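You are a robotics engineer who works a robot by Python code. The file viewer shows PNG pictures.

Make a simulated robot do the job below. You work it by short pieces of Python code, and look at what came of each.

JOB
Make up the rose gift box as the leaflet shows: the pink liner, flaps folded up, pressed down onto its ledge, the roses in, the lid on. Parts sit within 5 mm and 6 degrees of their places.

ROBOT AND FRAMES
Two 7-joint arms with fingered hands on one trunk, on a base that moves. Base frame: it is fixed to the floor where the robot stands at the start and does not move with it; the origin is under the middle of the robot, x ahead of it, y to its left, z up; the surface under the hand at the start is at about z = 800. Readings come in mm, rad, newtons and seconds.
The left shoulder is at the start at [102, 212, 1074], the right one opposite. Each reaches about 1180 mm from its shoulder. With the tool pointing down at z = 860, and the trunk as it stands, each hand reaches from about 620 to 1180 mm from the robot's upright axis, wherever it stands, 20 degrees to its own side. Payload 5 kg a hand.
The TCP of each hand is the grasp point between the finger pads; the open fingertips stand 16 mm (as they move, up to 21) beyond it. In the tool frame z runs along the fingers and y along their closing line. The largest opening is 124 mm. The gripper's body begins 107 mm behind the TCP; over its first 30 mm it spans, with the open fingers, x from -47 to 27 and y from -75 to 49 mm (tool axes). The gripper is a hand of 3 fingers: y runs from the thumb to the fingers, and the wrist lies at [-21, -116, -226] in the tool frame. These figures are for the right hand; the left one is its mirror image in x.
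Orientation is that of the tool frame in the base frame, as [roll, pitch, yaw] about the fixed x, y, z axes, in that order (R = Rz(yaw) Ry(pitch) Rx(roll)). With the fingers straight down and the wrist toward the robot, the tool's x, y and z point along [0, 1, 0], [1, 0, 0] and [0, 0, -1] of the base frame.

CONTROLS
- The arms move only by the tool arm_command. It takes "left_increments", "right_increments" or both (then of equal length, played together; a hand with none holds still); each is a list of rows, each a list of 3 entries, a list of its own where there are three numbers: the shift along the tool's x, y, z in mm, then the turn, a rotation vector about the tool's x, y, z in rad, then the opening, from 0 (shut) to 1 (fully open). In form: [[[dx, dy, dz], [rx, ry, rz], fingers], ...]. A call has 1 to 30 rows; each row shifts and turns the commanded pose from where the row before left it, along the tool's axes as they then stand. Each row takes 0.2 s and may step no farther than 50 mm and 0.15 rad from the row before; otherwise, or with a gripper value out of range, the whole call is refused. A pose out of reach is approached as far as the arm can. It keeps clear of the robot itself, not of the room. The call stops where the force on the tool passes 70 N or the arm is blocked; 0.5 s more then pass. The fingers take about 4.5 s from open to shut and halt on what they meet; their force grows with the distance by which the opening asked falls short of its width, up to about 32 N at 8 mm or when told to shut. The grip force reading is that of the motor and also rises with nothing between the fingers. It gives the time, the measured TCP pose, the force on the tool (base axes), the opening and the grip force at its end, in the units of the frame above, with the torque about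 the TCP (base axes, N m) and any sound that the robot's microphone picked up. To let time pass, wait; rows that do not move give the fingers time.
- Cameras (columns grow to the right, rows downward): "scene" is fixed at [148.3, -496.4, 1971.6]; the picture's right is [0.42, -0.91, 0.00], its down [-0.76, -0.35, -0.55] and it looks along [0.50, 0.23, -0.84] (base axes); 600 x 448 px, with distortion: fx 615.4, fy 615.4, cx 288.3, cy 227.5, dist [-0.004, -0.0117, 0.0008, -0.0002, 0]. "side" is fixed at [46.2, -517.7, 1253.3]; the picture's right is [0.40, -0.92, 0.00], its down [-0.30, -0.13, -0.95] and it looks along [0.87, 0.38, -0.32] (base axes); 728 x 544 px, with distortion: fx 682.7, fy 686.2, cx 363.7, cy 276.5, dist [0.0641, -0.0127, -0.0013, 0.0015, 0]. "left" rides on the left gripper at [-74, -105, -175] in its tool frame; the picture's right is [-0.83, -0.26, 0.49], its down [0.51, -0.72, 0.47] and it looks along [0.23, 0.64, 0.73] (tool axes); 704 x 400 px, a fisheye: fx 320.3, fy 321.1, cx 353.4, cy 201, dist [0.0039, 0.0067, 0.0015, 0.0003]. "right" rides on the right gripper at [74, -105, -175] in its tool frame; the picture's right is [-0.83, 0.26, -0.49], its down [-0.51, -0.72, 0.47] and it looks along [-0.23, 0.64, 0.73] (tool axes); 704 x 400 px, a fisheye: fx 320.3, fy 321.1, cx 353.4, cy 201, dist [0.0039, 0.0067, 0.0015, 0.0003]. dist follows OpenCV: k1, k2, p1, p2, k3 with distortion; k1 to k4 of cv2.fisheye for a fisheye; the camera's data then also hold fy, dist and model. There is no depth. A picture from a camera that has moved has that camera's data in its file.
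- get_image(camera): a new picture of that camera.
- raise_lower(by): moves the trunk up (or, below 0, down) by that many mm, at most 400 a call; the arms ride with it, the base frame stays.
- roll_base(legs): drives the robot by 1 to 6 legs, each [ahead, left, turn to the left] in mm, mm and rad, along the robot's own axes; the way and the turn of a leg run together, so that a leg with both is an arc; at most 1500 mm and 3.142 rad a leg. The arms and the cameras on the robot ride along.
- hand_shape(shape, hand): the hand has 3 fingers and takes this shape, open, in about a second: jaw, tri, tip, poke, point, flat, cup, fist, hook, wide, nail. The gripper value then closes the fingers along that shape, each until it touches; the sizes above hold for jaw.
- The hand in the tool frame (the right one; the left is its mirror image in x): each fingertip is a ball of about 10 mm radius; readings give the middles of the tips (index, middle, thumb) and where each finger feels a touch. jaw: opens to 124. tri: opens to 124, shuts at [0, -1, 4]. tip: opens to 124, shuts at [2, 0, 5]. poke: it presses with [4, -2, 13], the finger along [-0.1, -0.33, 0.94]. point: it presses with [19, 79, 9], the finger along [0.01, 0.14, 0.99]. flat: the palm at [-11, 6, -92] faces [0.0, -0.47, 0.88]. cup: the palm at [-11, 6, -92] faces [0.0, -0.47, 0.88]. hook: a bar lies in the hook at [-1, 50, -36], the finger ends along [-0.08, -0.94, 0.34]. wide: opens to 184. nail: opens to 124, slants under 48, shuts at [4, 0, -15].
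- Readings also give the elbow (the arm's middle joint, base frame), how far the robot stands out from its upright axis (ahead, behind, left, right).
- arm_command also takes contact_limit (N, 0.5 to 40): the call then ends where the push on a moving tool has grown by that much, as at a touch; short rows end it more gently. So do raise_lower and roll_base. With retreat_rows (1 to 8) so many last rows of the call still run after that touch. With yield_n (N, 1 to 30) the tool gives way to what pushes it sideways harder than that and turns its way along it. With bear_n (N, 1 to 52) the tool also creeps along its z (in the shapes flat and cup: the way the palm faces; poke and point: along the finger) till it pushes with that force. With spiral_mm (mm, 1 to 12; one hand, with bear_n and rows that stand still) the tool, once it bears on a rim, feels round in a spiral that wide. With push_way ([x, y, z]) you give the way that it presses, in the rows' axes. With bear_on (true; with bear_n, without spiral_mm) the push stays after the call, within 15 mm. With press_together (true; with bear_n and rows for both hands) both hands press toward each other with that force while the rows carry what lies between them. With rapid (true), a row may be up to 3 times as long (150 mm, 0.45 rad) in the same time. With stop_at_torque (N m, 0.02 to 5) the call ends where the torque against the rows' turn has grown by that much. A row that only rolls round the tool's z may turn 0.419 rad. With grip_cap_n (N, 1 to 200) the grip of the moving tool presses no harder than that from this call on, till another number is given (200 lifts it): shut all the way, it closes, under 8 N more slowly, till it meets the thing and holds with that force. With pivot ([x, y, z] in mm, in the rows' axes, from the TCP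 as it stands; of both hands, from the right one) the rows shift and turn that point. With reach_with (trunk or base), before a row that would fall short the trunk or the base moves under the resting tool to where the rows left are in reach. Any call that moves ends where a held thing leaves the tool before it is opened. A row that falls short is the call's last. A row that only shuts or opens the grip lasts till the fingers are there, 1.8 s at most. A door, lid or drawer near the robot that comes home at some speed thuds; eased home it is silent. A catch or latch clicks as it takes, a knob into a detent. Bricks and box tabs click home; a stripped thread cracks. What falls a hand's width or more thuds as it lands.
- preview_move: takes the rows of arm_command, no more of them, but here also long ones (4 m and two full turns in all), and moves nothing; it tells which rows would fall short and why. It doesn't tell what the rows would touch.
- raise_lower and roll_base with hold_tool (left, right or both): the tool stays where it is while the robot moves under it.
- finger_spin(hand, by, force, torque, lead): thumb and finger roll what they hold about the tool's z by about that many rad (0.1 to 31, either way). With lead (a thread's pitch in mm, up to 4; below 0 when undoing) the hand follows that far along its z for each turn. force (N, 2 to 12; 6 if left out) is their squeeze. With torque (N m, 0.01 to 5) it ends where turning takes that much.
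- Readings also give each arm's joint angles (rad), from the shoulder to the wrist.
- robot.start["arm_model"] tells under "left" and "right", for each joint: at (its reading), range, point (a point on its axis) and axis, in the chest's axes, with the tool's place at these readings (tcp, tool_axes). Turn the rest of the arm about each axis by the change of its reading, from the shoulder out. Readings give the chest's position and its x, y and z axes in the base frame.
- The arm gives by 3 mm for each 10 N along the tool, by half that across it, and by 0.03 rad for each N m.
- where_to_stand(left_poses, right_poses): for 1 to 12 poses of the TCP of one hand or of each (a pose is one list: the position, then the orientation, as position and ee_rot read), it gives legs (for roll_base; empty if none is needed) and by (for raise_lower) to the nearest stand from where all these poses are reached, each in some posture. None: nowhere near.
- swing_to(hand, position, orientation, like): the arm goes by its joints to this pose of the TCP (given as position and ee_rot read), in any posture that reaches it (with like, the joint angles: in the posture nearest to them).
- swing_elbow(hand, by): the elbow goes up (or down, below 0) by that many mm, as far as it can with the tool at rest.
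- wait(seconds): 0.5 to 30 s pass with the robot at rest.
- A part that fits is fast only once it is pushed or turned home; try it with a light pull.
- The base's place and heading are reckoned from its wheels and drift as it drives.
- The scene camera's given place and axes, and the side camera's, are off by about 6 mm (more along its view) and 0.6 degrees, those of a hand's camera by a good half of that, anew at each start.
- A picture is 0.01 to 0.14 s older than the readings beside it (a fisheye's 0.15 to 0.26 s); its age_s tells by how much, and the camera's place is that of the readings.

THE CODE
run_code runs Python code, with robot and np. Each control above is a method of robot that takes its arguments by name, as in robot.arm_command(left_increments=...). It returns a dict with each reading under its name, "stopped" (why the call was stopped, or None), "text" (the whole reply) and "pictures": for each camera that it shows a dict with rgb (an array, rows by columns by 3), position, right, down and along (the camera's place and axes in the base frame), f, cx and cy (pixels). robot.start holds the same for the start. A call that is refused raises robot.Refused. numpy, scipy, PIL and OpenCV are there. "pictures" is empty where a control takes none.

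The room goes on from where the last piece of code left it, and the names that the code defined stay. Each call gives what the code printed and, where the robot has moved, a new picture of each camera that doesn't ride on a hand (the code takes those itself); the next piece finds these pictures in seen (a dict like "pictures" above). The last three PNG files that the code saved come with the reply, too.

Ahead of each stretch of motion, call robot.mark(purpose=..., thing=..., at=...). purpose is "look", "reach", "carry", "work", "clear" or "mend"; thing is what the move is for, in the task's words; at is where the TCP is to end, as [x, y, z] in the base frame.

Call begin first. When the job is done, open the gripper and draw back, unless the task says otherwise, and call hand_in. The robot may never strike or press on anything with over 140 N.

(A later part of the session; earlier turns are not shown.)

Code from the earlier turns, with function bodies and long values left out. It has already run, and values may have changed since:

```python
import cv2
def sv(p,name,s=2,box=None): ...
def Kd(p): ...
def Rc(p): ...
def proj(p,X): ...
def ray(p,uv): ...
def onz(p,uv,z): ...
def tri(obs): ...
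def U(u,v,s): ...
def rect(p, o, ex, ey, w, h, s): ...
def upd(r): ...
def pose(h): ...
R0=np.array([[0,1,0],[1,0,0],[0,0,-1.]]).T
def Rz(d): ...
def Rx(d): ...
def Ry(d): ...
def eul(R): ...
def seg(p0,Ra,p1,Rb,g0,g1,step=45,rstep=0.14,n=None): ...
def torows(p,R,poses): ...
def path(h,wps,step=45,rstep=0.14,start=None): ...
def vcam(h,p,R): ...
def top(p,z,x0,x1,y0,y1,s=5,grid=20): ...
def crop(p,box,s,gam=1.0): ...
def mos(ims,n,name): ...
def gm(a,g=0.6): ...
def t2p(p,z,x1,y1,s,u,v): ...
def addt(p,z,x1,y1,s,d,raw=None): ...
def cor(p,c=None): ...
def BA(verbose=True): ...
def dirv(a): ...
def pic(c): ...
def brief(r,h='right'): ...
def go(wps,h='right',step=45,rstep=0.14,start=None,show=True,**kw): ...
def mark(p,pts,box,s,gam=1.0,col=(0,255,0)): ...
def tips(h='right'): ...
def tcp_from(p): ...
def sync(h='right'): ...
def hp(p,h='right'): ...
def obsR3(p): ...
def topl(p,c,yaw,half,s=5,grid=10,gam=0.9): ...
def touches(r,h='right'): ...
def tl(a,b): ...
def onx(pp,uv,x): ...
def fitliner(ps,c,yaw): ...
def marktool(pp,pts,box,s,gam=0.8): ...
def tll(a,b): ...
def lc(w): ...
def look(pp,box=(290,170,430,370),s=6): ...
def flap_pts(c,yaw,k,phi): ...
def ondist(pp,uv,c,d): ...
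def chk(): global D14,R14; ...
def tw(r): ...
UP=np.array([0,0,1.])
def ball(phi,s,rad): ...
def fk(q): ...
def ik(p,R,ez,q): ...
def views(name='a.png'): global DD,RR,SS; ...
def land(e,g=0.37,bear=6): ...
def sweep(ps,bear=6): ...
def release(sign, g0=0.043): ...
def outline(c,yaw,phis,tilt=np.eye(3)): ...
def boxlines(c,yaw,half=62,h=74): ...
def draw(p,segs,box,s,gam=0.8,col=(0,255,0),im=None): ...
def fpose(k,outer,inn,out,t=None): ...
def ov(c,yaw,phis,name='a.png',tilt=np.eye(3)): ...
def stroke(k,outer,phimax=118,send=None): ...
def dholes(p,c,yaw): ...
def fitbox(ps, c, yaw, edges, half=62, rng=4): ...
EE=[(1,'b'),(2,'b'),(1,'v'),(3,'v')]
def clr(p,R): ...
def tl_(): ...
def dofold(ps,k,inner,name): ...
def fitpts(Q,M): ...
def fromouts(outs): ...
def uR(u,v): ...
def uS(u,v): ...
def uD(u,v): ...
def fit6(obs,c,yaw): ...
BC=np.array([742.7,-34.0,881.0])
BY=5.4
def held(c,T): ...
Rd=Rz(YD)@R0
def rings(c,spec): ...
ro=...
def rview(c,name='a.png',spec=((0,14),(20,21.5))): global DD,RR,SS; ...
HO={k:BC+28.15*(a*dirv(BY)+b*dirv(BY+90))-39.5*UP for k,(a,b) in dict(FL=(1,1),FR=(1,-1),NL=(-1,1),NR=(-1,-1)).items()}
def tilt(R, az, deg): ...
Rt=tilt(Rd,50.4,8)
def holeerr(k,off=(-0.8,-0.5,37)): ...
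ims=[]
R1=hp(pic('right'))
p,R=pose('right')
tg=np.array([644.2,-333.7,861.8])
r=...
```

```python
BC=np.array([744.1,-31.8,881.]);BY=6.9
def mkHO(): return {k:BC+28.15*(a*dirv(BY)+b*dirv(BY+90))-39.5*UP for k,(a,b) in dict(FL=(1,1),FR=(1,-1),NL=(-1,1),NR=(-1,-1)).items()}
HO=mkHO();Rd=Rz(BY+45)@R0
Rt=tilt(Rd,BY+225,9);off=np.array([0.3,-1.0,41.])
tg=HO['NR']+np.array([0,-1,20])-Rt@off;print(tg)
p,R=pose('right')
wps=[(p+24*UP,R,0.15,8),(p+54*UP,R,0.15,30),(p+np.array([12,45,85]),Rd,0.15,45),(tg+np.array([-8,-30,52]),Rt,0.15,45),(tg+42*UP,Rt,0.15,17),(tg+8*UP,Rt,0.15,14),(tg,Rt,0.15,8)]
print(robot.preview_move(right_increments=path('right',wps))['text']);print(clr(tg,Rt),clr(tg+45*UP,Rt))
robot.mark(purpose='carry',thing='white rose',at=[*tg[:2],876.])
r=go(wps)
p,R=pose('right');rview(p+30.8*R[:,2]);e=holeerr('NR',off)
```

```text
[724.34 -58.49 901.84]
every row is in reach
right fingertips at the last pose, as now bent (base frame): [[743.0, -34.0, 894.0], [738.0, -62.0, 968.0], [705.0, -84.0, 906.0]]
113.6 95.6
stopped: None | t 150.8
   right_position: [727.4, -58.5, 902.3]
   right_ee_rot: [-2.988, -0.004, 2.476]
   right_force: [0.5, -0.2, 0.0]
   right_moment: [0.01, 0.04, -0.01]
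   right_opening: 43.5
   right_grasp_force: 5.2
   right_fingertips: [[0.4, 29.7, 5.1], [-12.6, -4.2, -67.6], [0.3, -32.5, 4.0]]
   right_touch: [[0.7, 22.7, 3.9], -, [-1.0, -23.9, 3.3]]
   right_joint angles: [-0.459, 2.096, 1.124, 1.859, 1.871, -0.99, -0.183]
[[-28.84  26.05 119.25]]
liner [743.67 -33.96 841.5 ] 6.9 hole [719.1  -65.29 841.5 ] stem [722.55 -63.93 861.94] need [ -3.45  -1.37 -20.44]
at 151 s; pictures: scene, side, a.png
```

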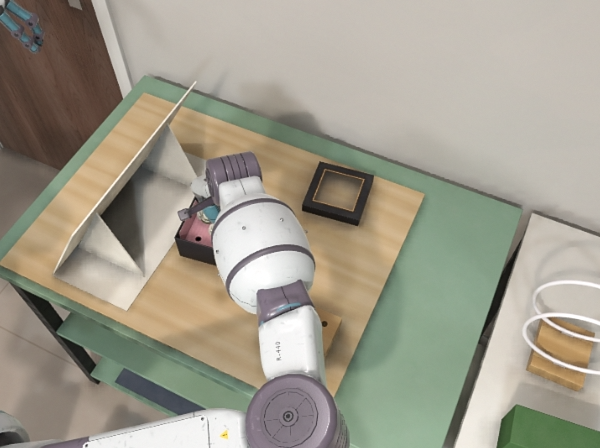

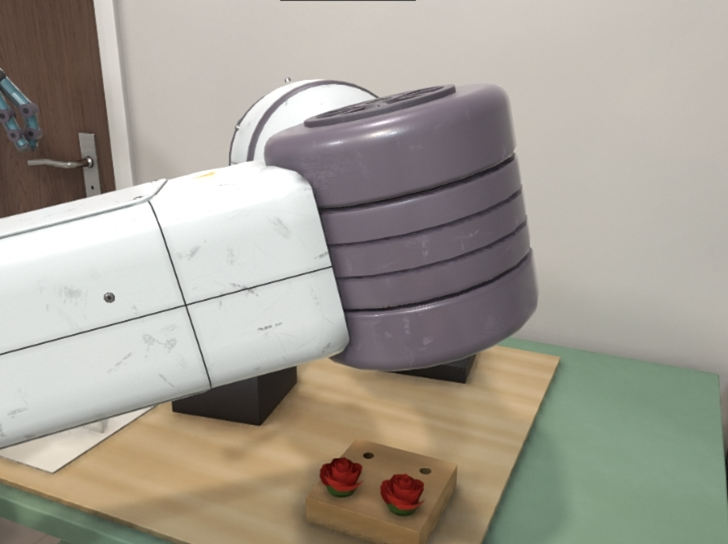

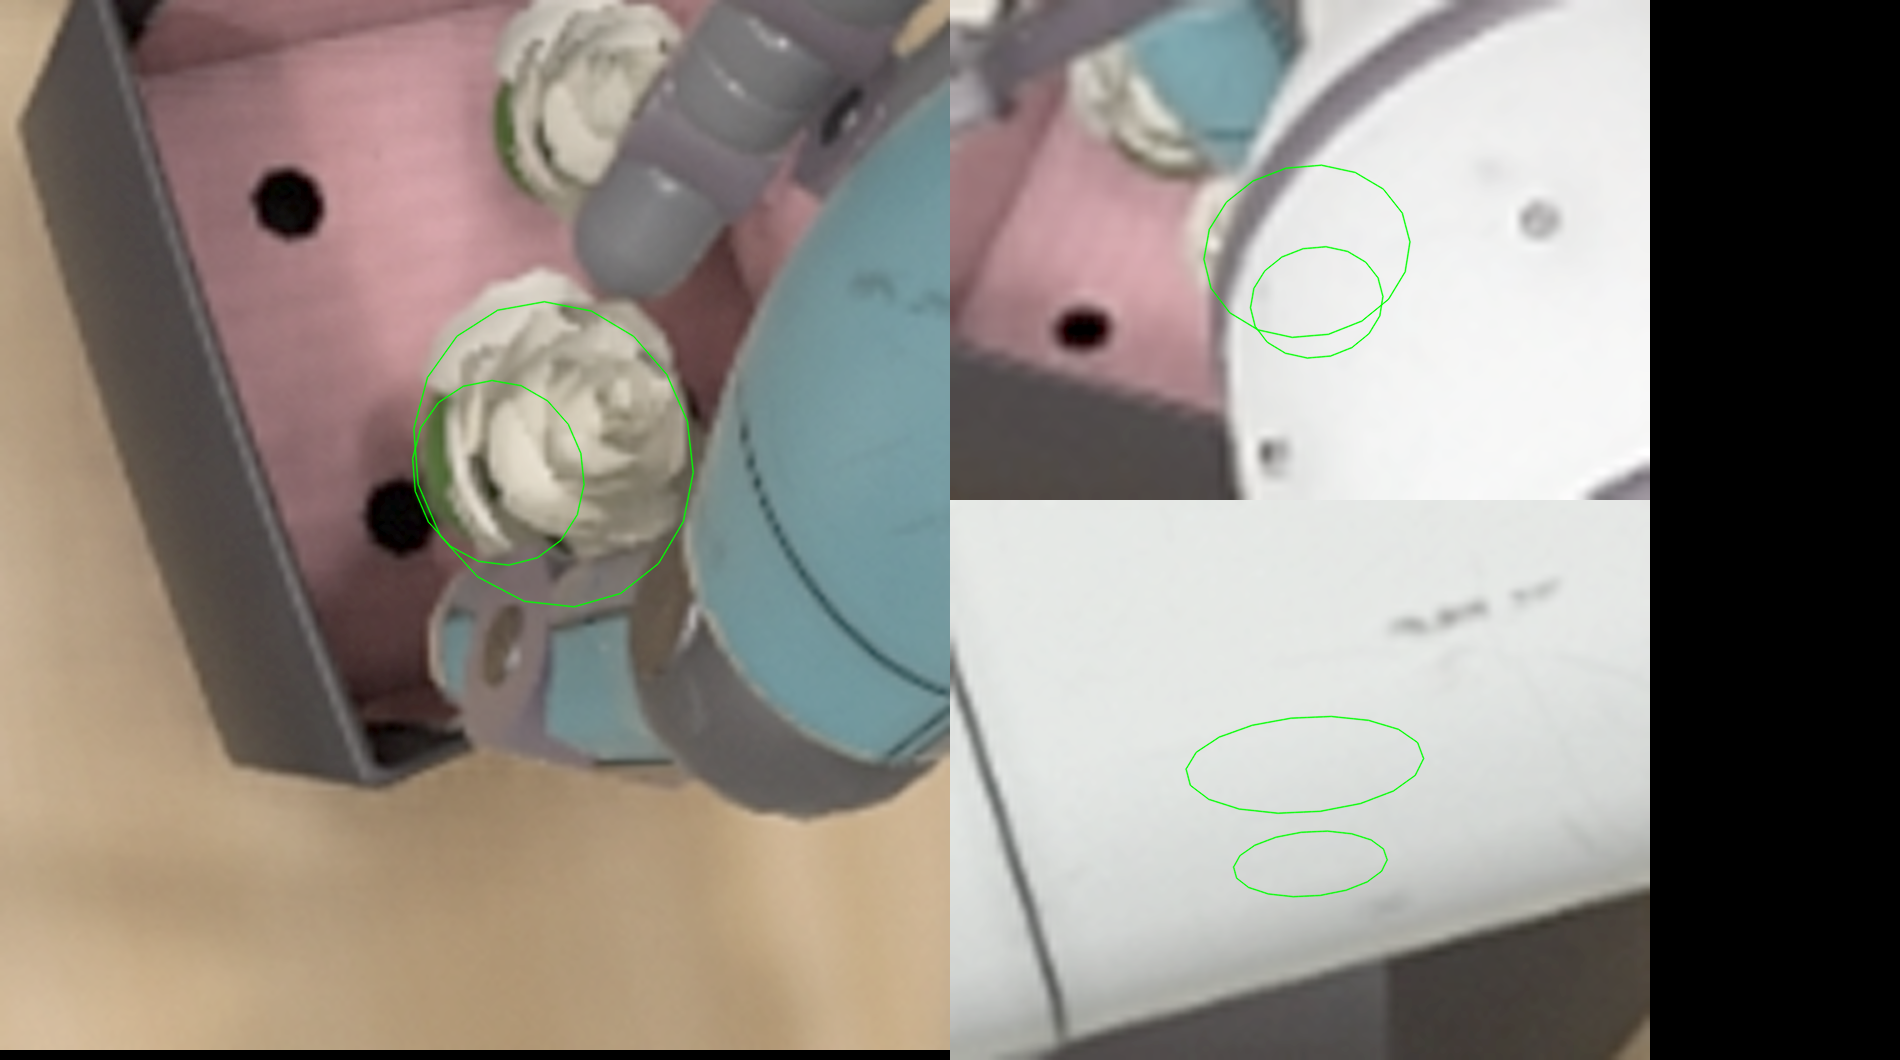

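```python
print(onz(cor(RR),(240+402/5-.4,190+516/5-.4),841.5))
p,R=pose('right');tg=p+np.array([-3.0,-1.2,-12])
r=go([(tg+4*UP,Rt,0.15,5),(tg,Rt,0.15,4)],contact_limit=3.5)
RR=hp(pic('right'));e=holeerr('NR',off)
if r['stopped'] is None and np.hypot(*e[:2])<2.5:
    p,R=pose('right');d=np.array([e[0]*.5,e[1]*.5,0])
    r=go([(p+d-3*UP,Rt,0.15,4),(p+d+(e[2]-5.5)*UP,Rt,0.15,2.7)],contact_limit=3.5)
p,R=pose('right');rview(p+30.8*R[:,2]);e=holeerr('NR',off)
```

```text
[[719.47 -64.5  841.5 ]]
stopped: None | t 151.8
   right_position: [722.7, -59.5, 890.8]
   right_ee_rot: [-2.985, 0.005, 2.476]
   right_force: [-0.3, 0.4, -0.2]
   right_moment: [-0.01, 0.03, -0.02]
   right_opening: 43.5
   right_grasp_force: 5.2
   right_fingertips: [[0.4, 29.7, 5.1], [-12.6, -4.2, -67.6], [0.3, -32.5, 4.0]]
   right_touch: [[0.4, 23.1, 4.1], -, [-0.6, -24.4, 2.5]]
   right_joint angles: [-0.463, 2.089, 1.11, 1.876, 1.848, -0.974, -0.176]
[[-28.93  27.04 123.  ]]
liner [743.46 -33.   841.5 ] 6.9 hole [718.9  -64.33 841.5 ] stem [718.06 -65.25 850.46] need [ 0.83  0.92 -8.96]
stopped: None | t 153.3
   right_position: [723.2, -58.9, 877.0]
   right_ee_rot: [-2.982, -0.007, 2.476]
   right_force: [0.7, -0.6, 1.3]
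   right_moment: [-0.01, 0.04, 0.0]
   right_opening: 43.5
   right_grasp_force: 5.5
   right_fingertips: [[0.4, 29.7, 5.1], [-12.6, -4.2, -67.6], [0.3, -32.5, 4.0]]
   right_touch: [[0.8, 23.5, 3.6], -, [1.1, -26.8, 2.7]]
   right_joint angles: [-0.501, 2.091, 1.124, 1.869, 1.838, -0.965, -0.178]
[[-27.85  27.18 130.94]]
liner [744.52 -32.73 841.5 ] 6.9 hole [719.95 -64.05 841.5 ] stem [718.11 -64.44 836.68] need [1.84 0.39 4.82]
at 153 s; pictures: scene, side, a.png
```

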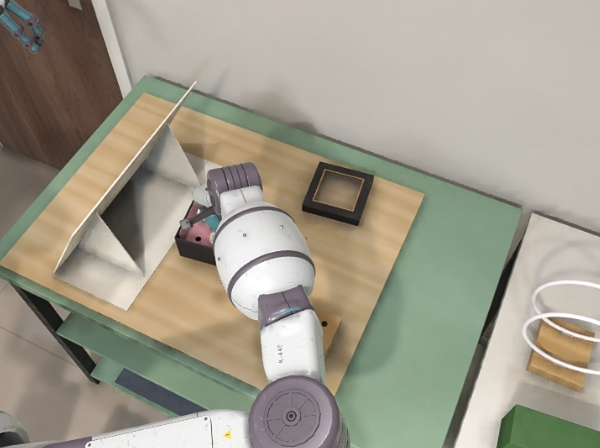

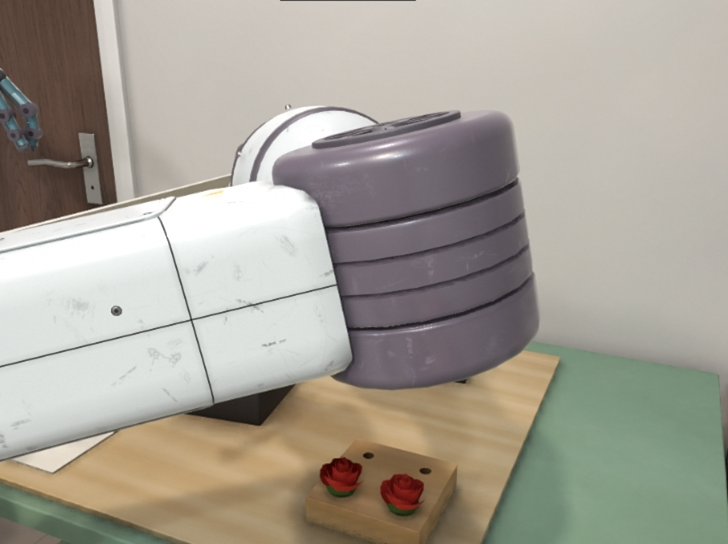

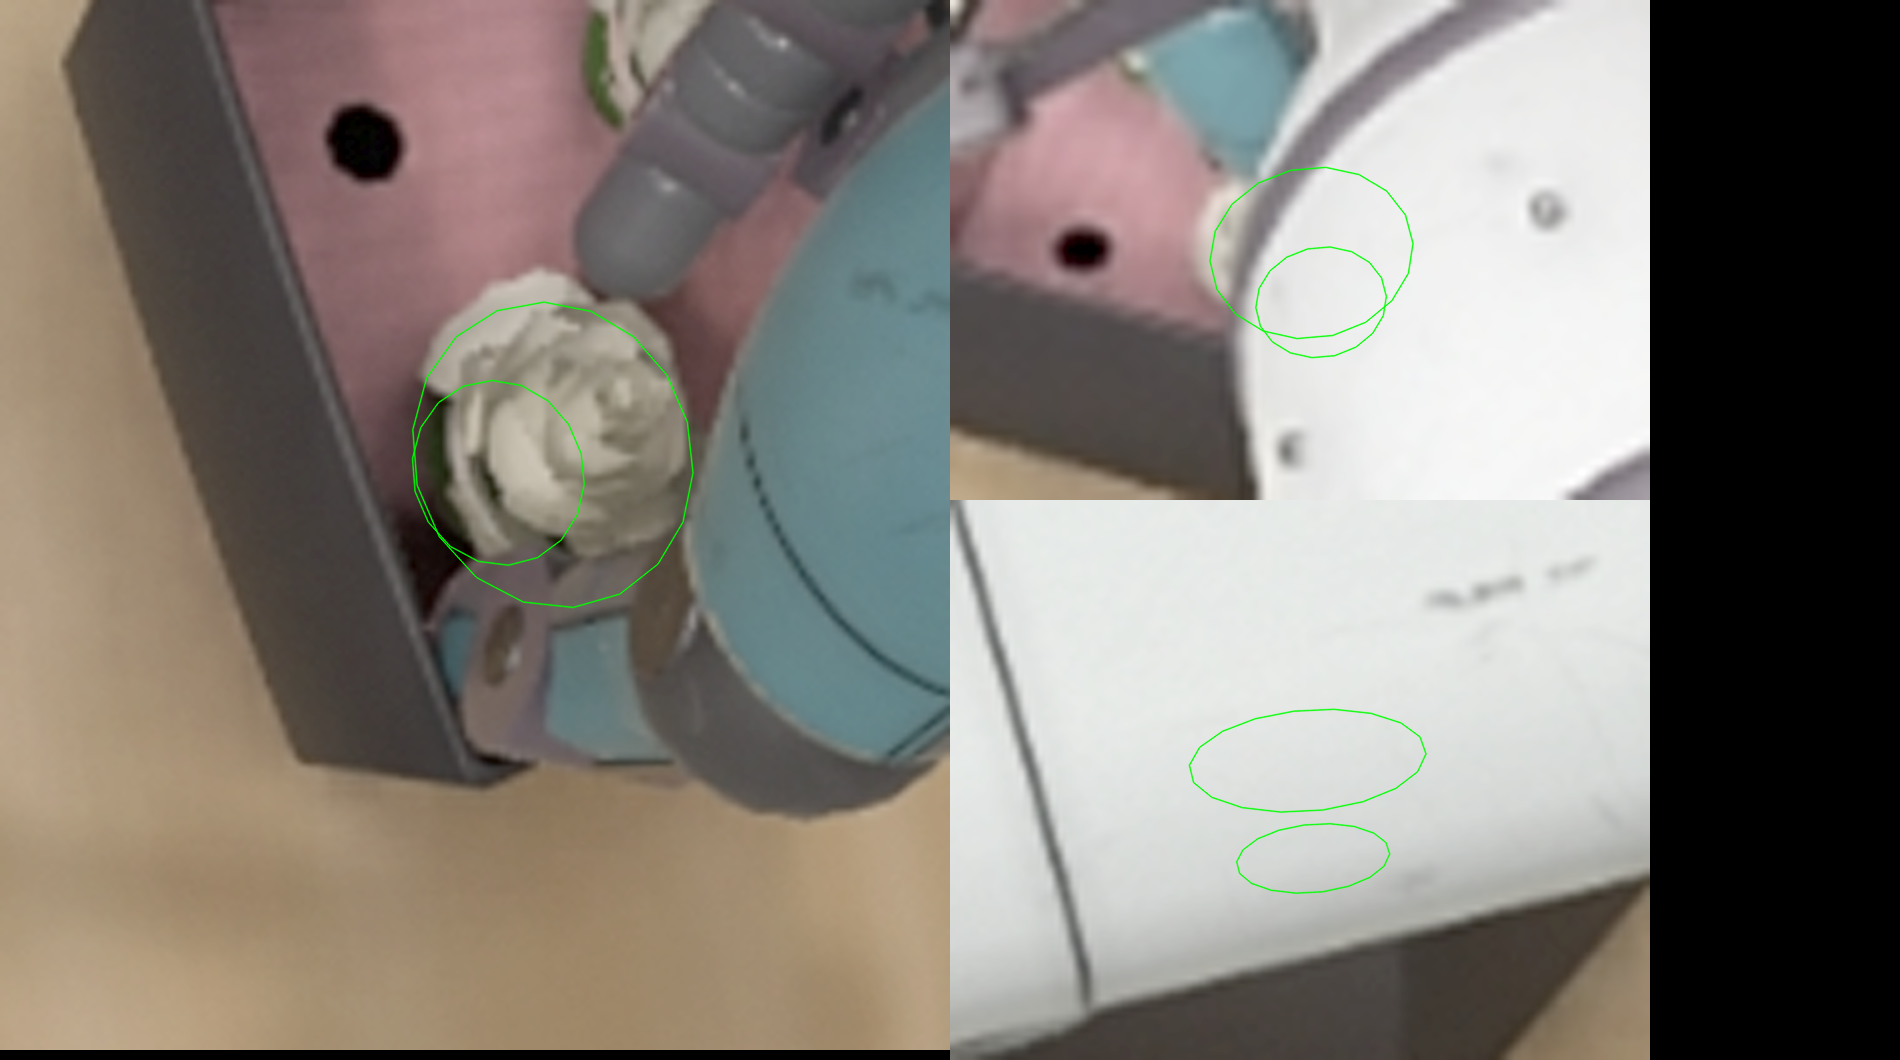

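```python
p,R=pose('right')
robot.mark(purpose='clear',thing='white rose',at=(p+45*UP).tolist())
q=p+np.array([1.6,0.8,0])
r=go([(q,Rt,0.41),(q,Rt,0.41),(q,Rt,0.41),(q+6*UP,Rt,0.41,3),(q+45*UP,Rt,0.41,13)])
rview(HO['NR'])
Re=Rz(BY+135)@R0
p,R=pose('right');tg=ro['RL']+np.array([0,0,62])
Rm=Rz(BY+125)@R0
wps=[(p+np.array([-15,-25,12]),Rz(8)@Rd,0.48),(tg+np.array([10,16,22]),Rm,0.48),(tg+8*UP,Re,0.48,20),(tg,Re,0.48,8)]
rows=path('right',wps);print(len(rows),robot.preview_move(right_increments=rows)['text'])
for k,az in(('FR',BY-45),('NL',BY+135)):
    Rq=tilt(Re,az,10);q=HO[k]-36*Rq[:,2]
    print(k,clr(q,Rq),clr(q+70*UP,Rq),robot.preview_move(right_increments=torows(p,R,[(tg,Re,.4),(tg-30*UP,Re,.4),(tg+50*UP,Re,.4),(q+70*UP,Rq,0.4),(q,Rq,0.4)]))['text'])
```

```text
stopped: None | t 155.4
   right_position: [726.4, -55.8, 923.8]
   right_ee_rot: [-2.984, 0.004, 2.477]
   right_force: [0.3, -0.3, 0.8]
   right_moment: [-0.06, 0.02, 0.01]
   right_opening: 50.4
   right_grasp_force: 0.0
   right_fingertips: [[0.5, 35.1, 4.9], [-12.5, -3.9, -57.5], [-0.3, -36.3, 4.4]]
   right_joint angles: [-0.438, 2.1, 1.14, 1.859, 1.876, -1.019, -0.175]
14 every row is in reach
right fingertips at the last pose, as now bent (base frame): [[551.0, -248.0, 888.0], [589.0, -261.0, 950.0], [607.0, -292.0, 889.0]]
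FR 108.4 77.2 every row is in reach
right fingertips at the last pose, as now bent (base frame): [[742.0, -34.0, 864.0], [772.0, -41.0, 932.0], [798.0, -77.0, 878.0]]
NL 78.0 45.8 every row is in reach
right fingertips at the last pose, as now bent (base frame): [[688.0, 9.0, 876.0], [735.0, -11.0, 931.0], [744.0, -35.0, 865.0]]
at 155 s; pictures: scene, side, a.png
```

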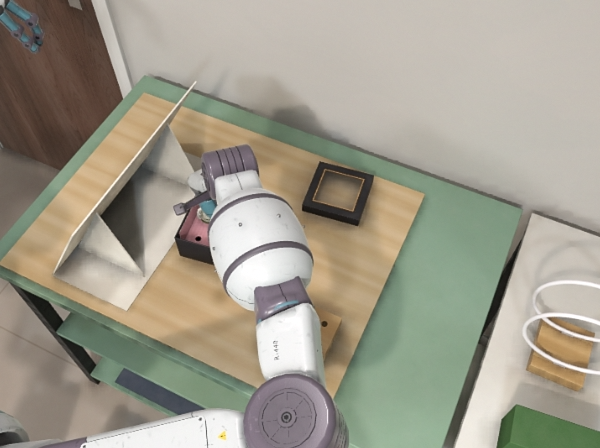

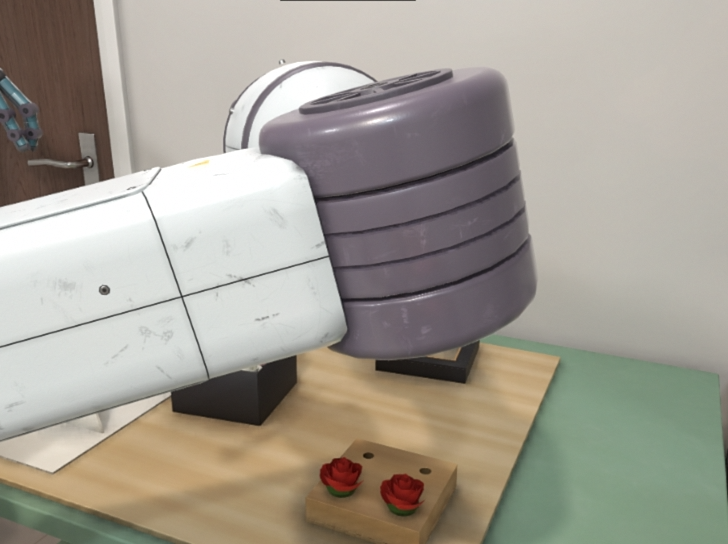

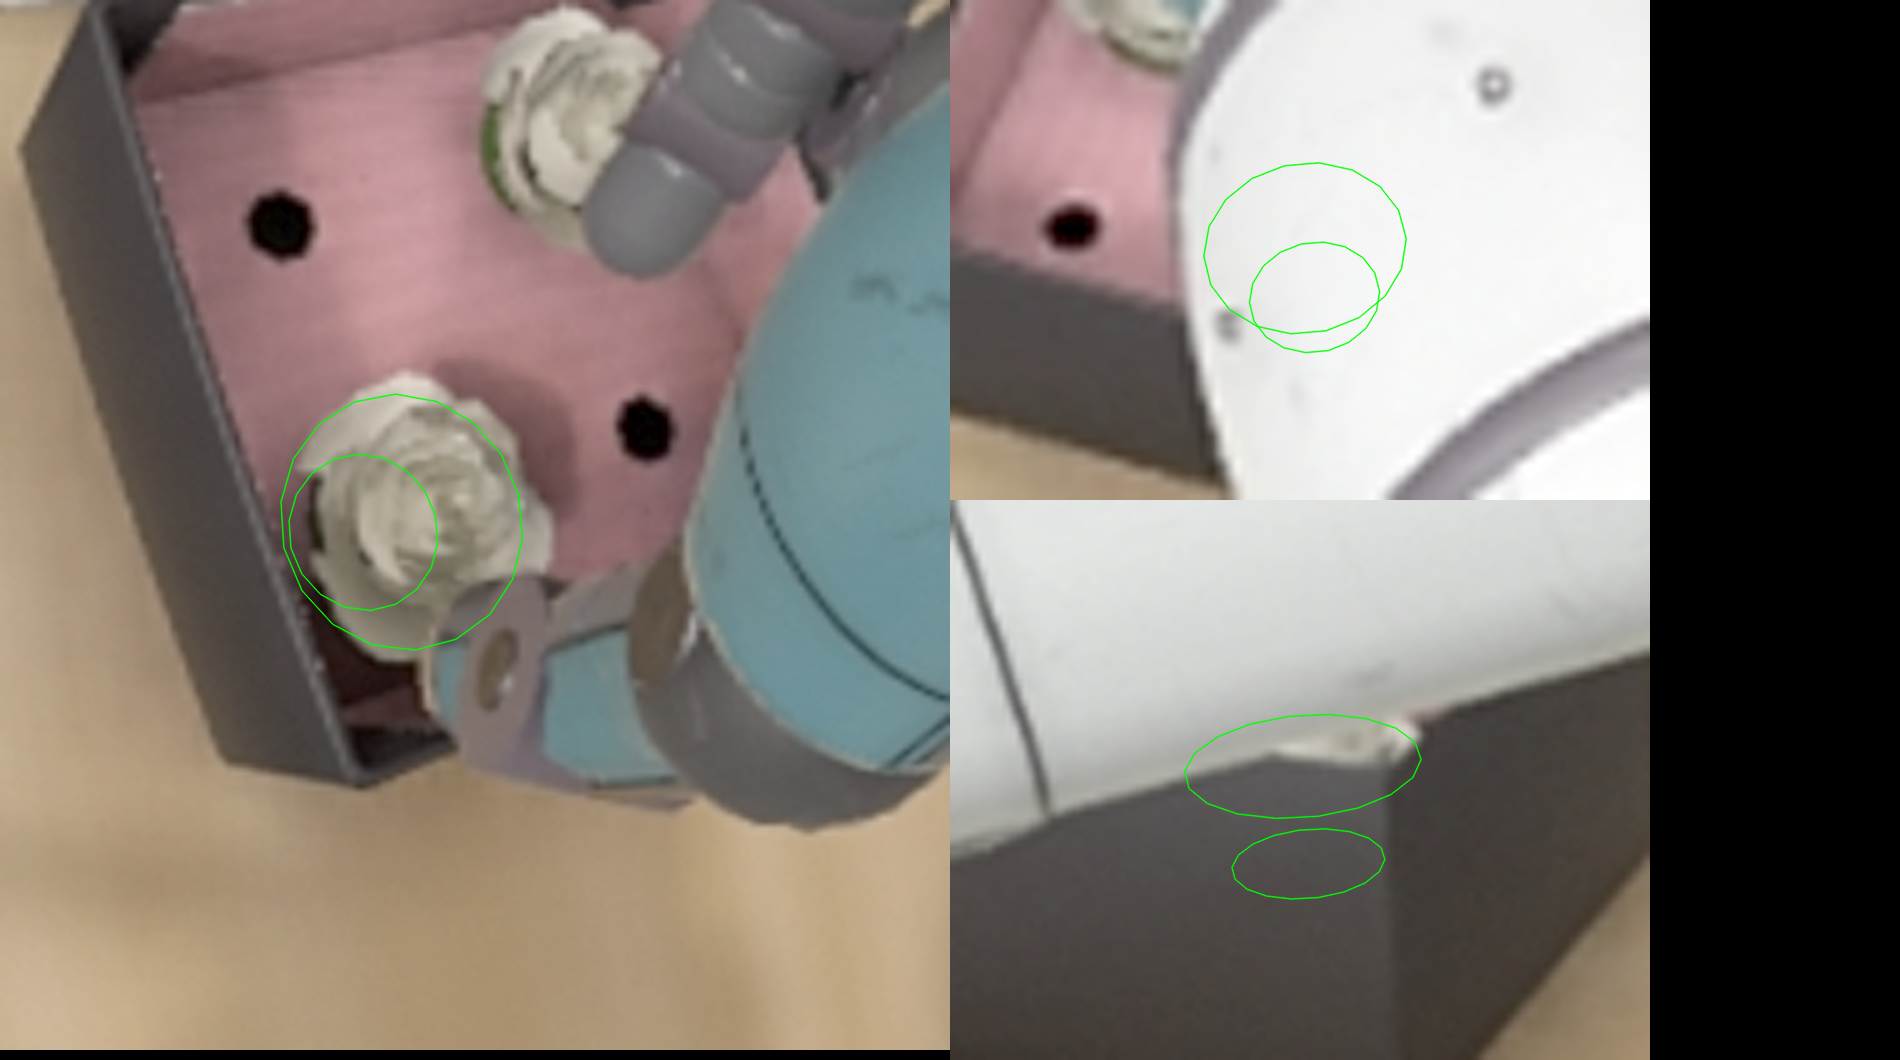

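```python
robot.mark(purpose='reach',thing='red rose',at=[*tg[:2],863.])
r=go(wps)
rview(ro['RL'])
print(fitbox([SS,DD],BC,BY,EE));print(fitliner([SS],BC-39.5*UP,BY))
sg=rings(HO['FL'],[(841.5,14),(861.5,21.5)])+rings(HO['NR'],[(841.5,14),(861.5,21.5)])
mos([draw(SS,sg,(165,180,265,280),8),draw(DD,sg,(160,310,305,430),6)],2,'b.png')
```

```text
stopped: None | t 158.6
   right_position: [579.8, -269.3, 893.2]
   right_ee_rot: [-3.14, 0.0, -2.234]
   right_force: [-0.3, -0.4, -1.0]
   right_moment: [-0.02, -0.01, 0.02]
   right_opening: 57.5
   right_grasp_force: 0.1
   right_fingertips: [[-0.1, 39.5, 4.5], [-12.5, -3.9, -57.5], [-0.2, -40.7, 4.0]]
   right_joint angles: [-0.593, 1.85, 1.262, 1.703, 2.243, -1.868, -1.993]
(array([744.3 , -31.72, 881.  ]), np.float64(6.8893979316798175), 68, np.float64(0.06606998249258324))
[[ 28.68 -28.1   79.75]
 [-27.56  28.34  90.88]]
(array([744.64, -31.61, 841.5 ]), np.float64(6.795756000128598))
at 159 s; pictures: scene, side, a.png, b.png
```

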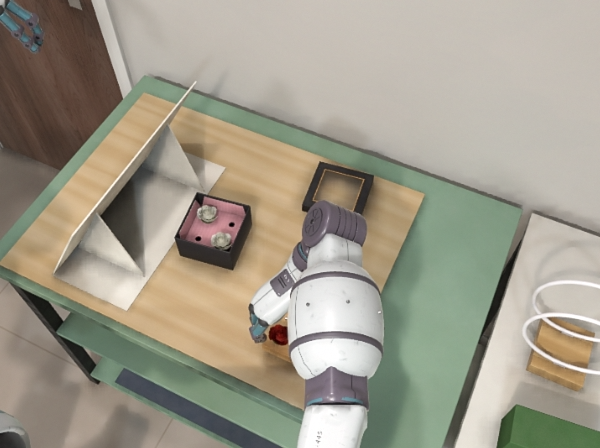

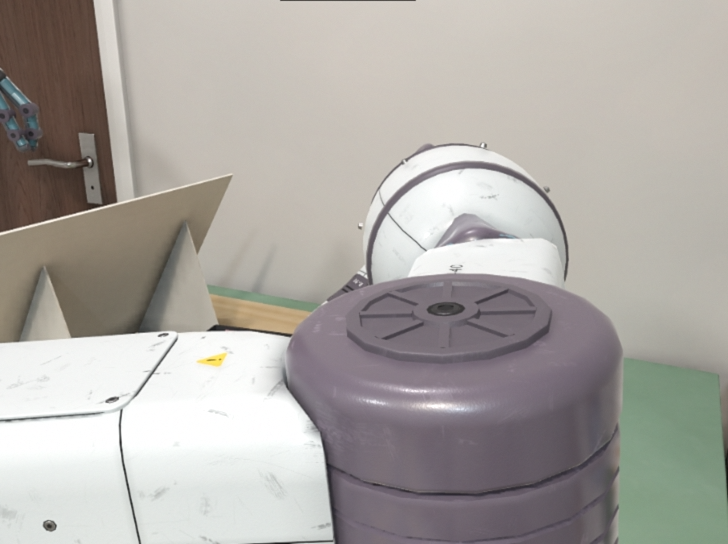

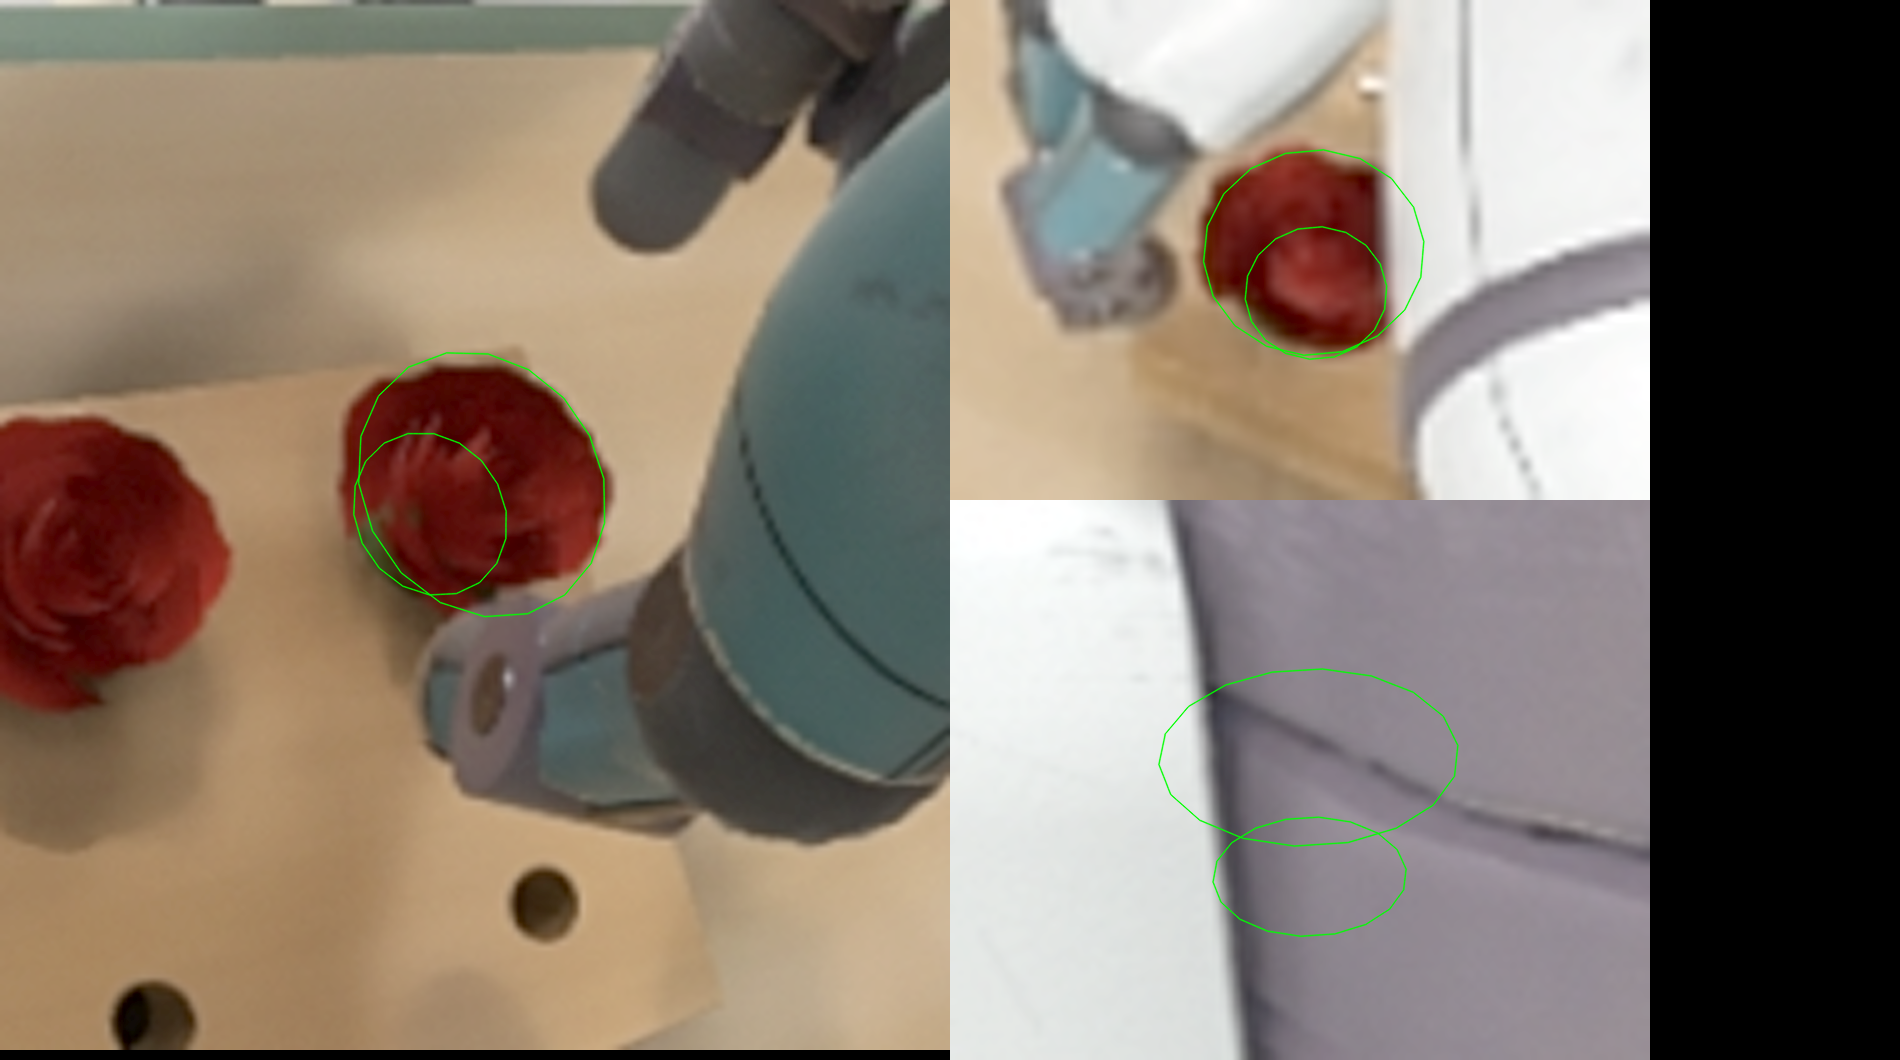

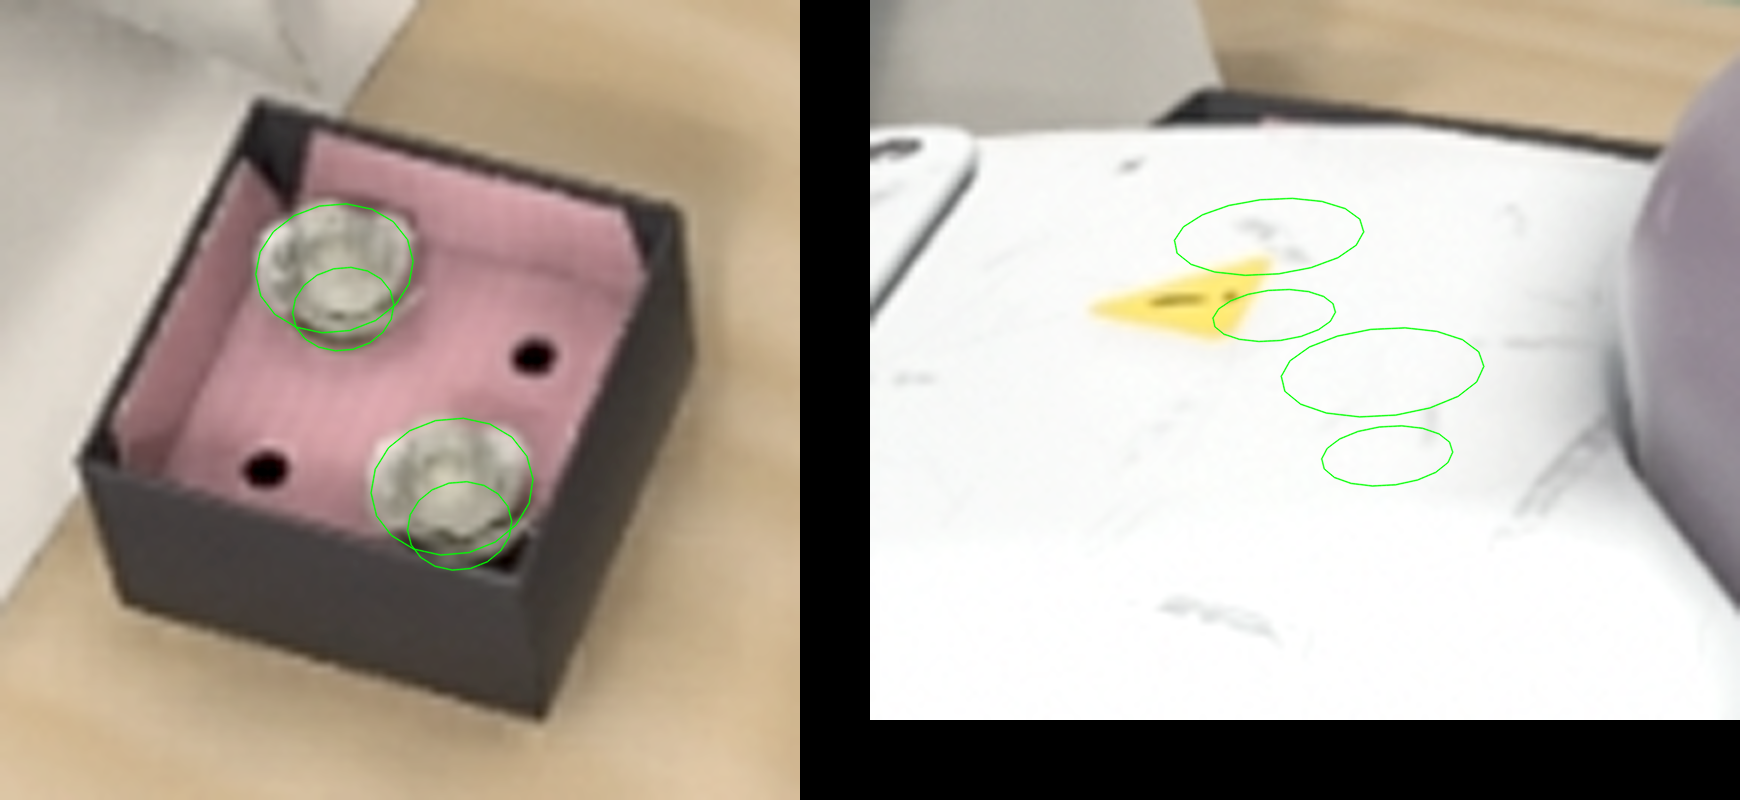

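```python
def c2p(u,v): return (240+u/5-.4,190+v/5-.4)
a=onz(cor(RR),c2p(545,904),833)[0];b=onz(cor(RR),c2p(154,1020),833)[0];print(a,b)
est=a+np.array([-66,1,0]);print(est)
c=(est+ro['RL'])/2 if np.linalg.norm(est-ro['RL'])<4 else ro['RL']
tg=np.array([c[0],c[1],863.]);print(tg)
r=go([([c[0],c[1],882],Re,0.48,12),(tg,Re,0.48,10)],contact_limit=5)
rview(c)
```

```text
[ 646.5  -268.47  833.  ] [ 644.54 -334.65  833.  ]
[ 580.5  -267.47  833.  ]
[ 579.9  -267.03  863.  ]
stopped: None | t 160.3
   right_position: [577.5, -266.4, 861.6]
   right_ee_rot: [-3.14, 0.002, -2.234]
   right_force: [-0.3, 0.2, 1.0]
   right_moment: [0.0, -0.01, -0.01]
   right_opening: 57.5
   right_grasp_force: 0.0
   right_fingertips: [[-0.1, 39.5, 4.5], [-12.5, -3.9, -57.5], [-0.2, -40.7, 4.0]]
   right_joint angles: [-0.621, 1.85, 1.232, 1.714, 2.222, -1.815, -2.019]
at 160 s; pictures: scene, side, a.png
```

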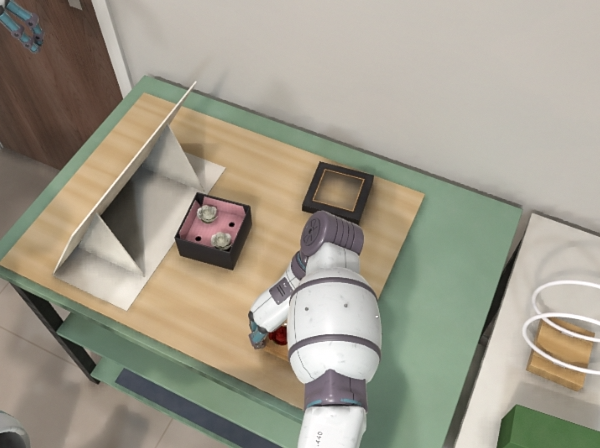

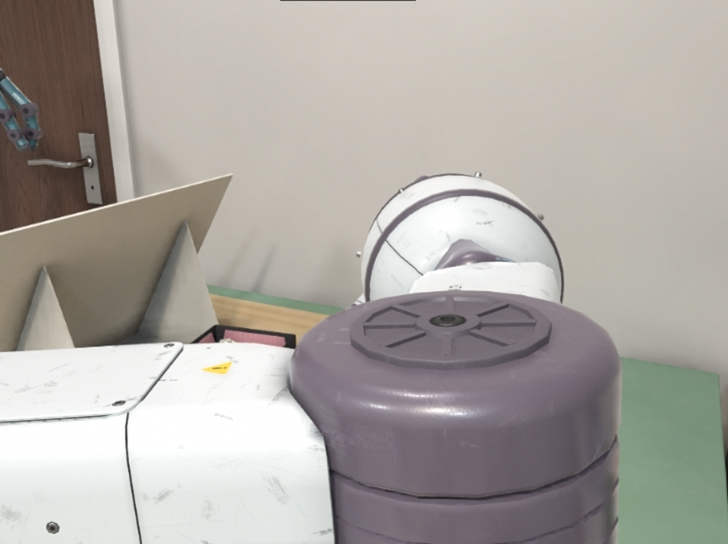

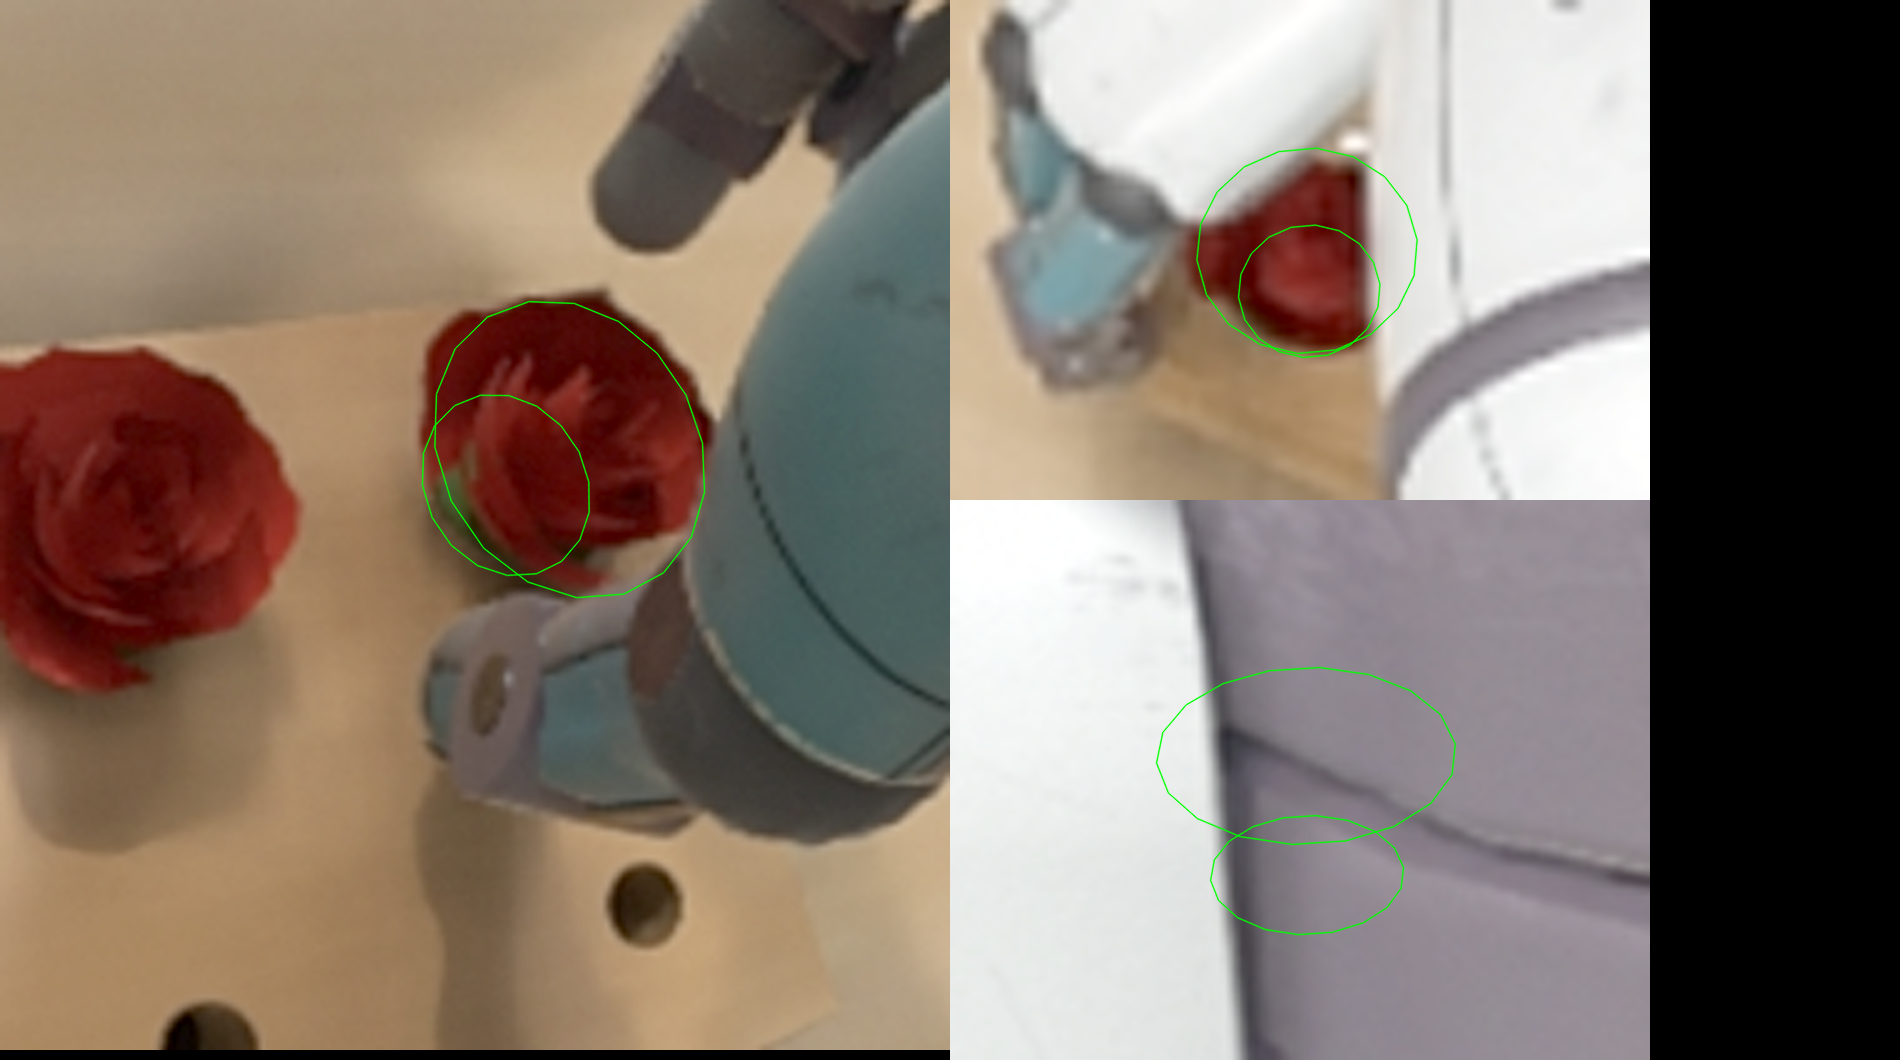

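```python
p,R=pose('right');q=p+np.array([0.8,-0.3,1.5])
r=go([(q,Re,0.15)],grip_cap_n=5,show=False)
r=upd(robot.arm_command(right_increments=[[[0,0,0],[0,0,0],0.15]],grip_cap_n=5)) if r['right_grasp_force']<4 else r
brief(r);print(tw(r))
rview(c)
```

```text
stopped: None | t 161.0
   right_position: [579.7, -266.1, 863.4]
   right_ee_rot: [3.141, 0.002, -2.234]
   right_force: [0.5, 0.5, 2.2]
   right_moment: [0.06, 0.0, -0.02]
   right_opening: 40.6
   right_grasp_force: 4.6
   right_fingertips: [[2.1, 31.9, 5.6], [-12.5, -3.9, -57.5], [-1.6, -32.0, 4.1]]
   right_touch: [[0.9, 25.4, 5.3], -, [-2.3, -23.6, 4.3]]
   right_joint angles: [-0.62, 1.852, 1.232, 1.709, 2.224, -1.82, -2.019]
[array([ 559.13, -251.16,  858.11]), None, array([ 599.72, -278.81,  859.09])]
at 161 s; pictures: scene, side, a.png
```

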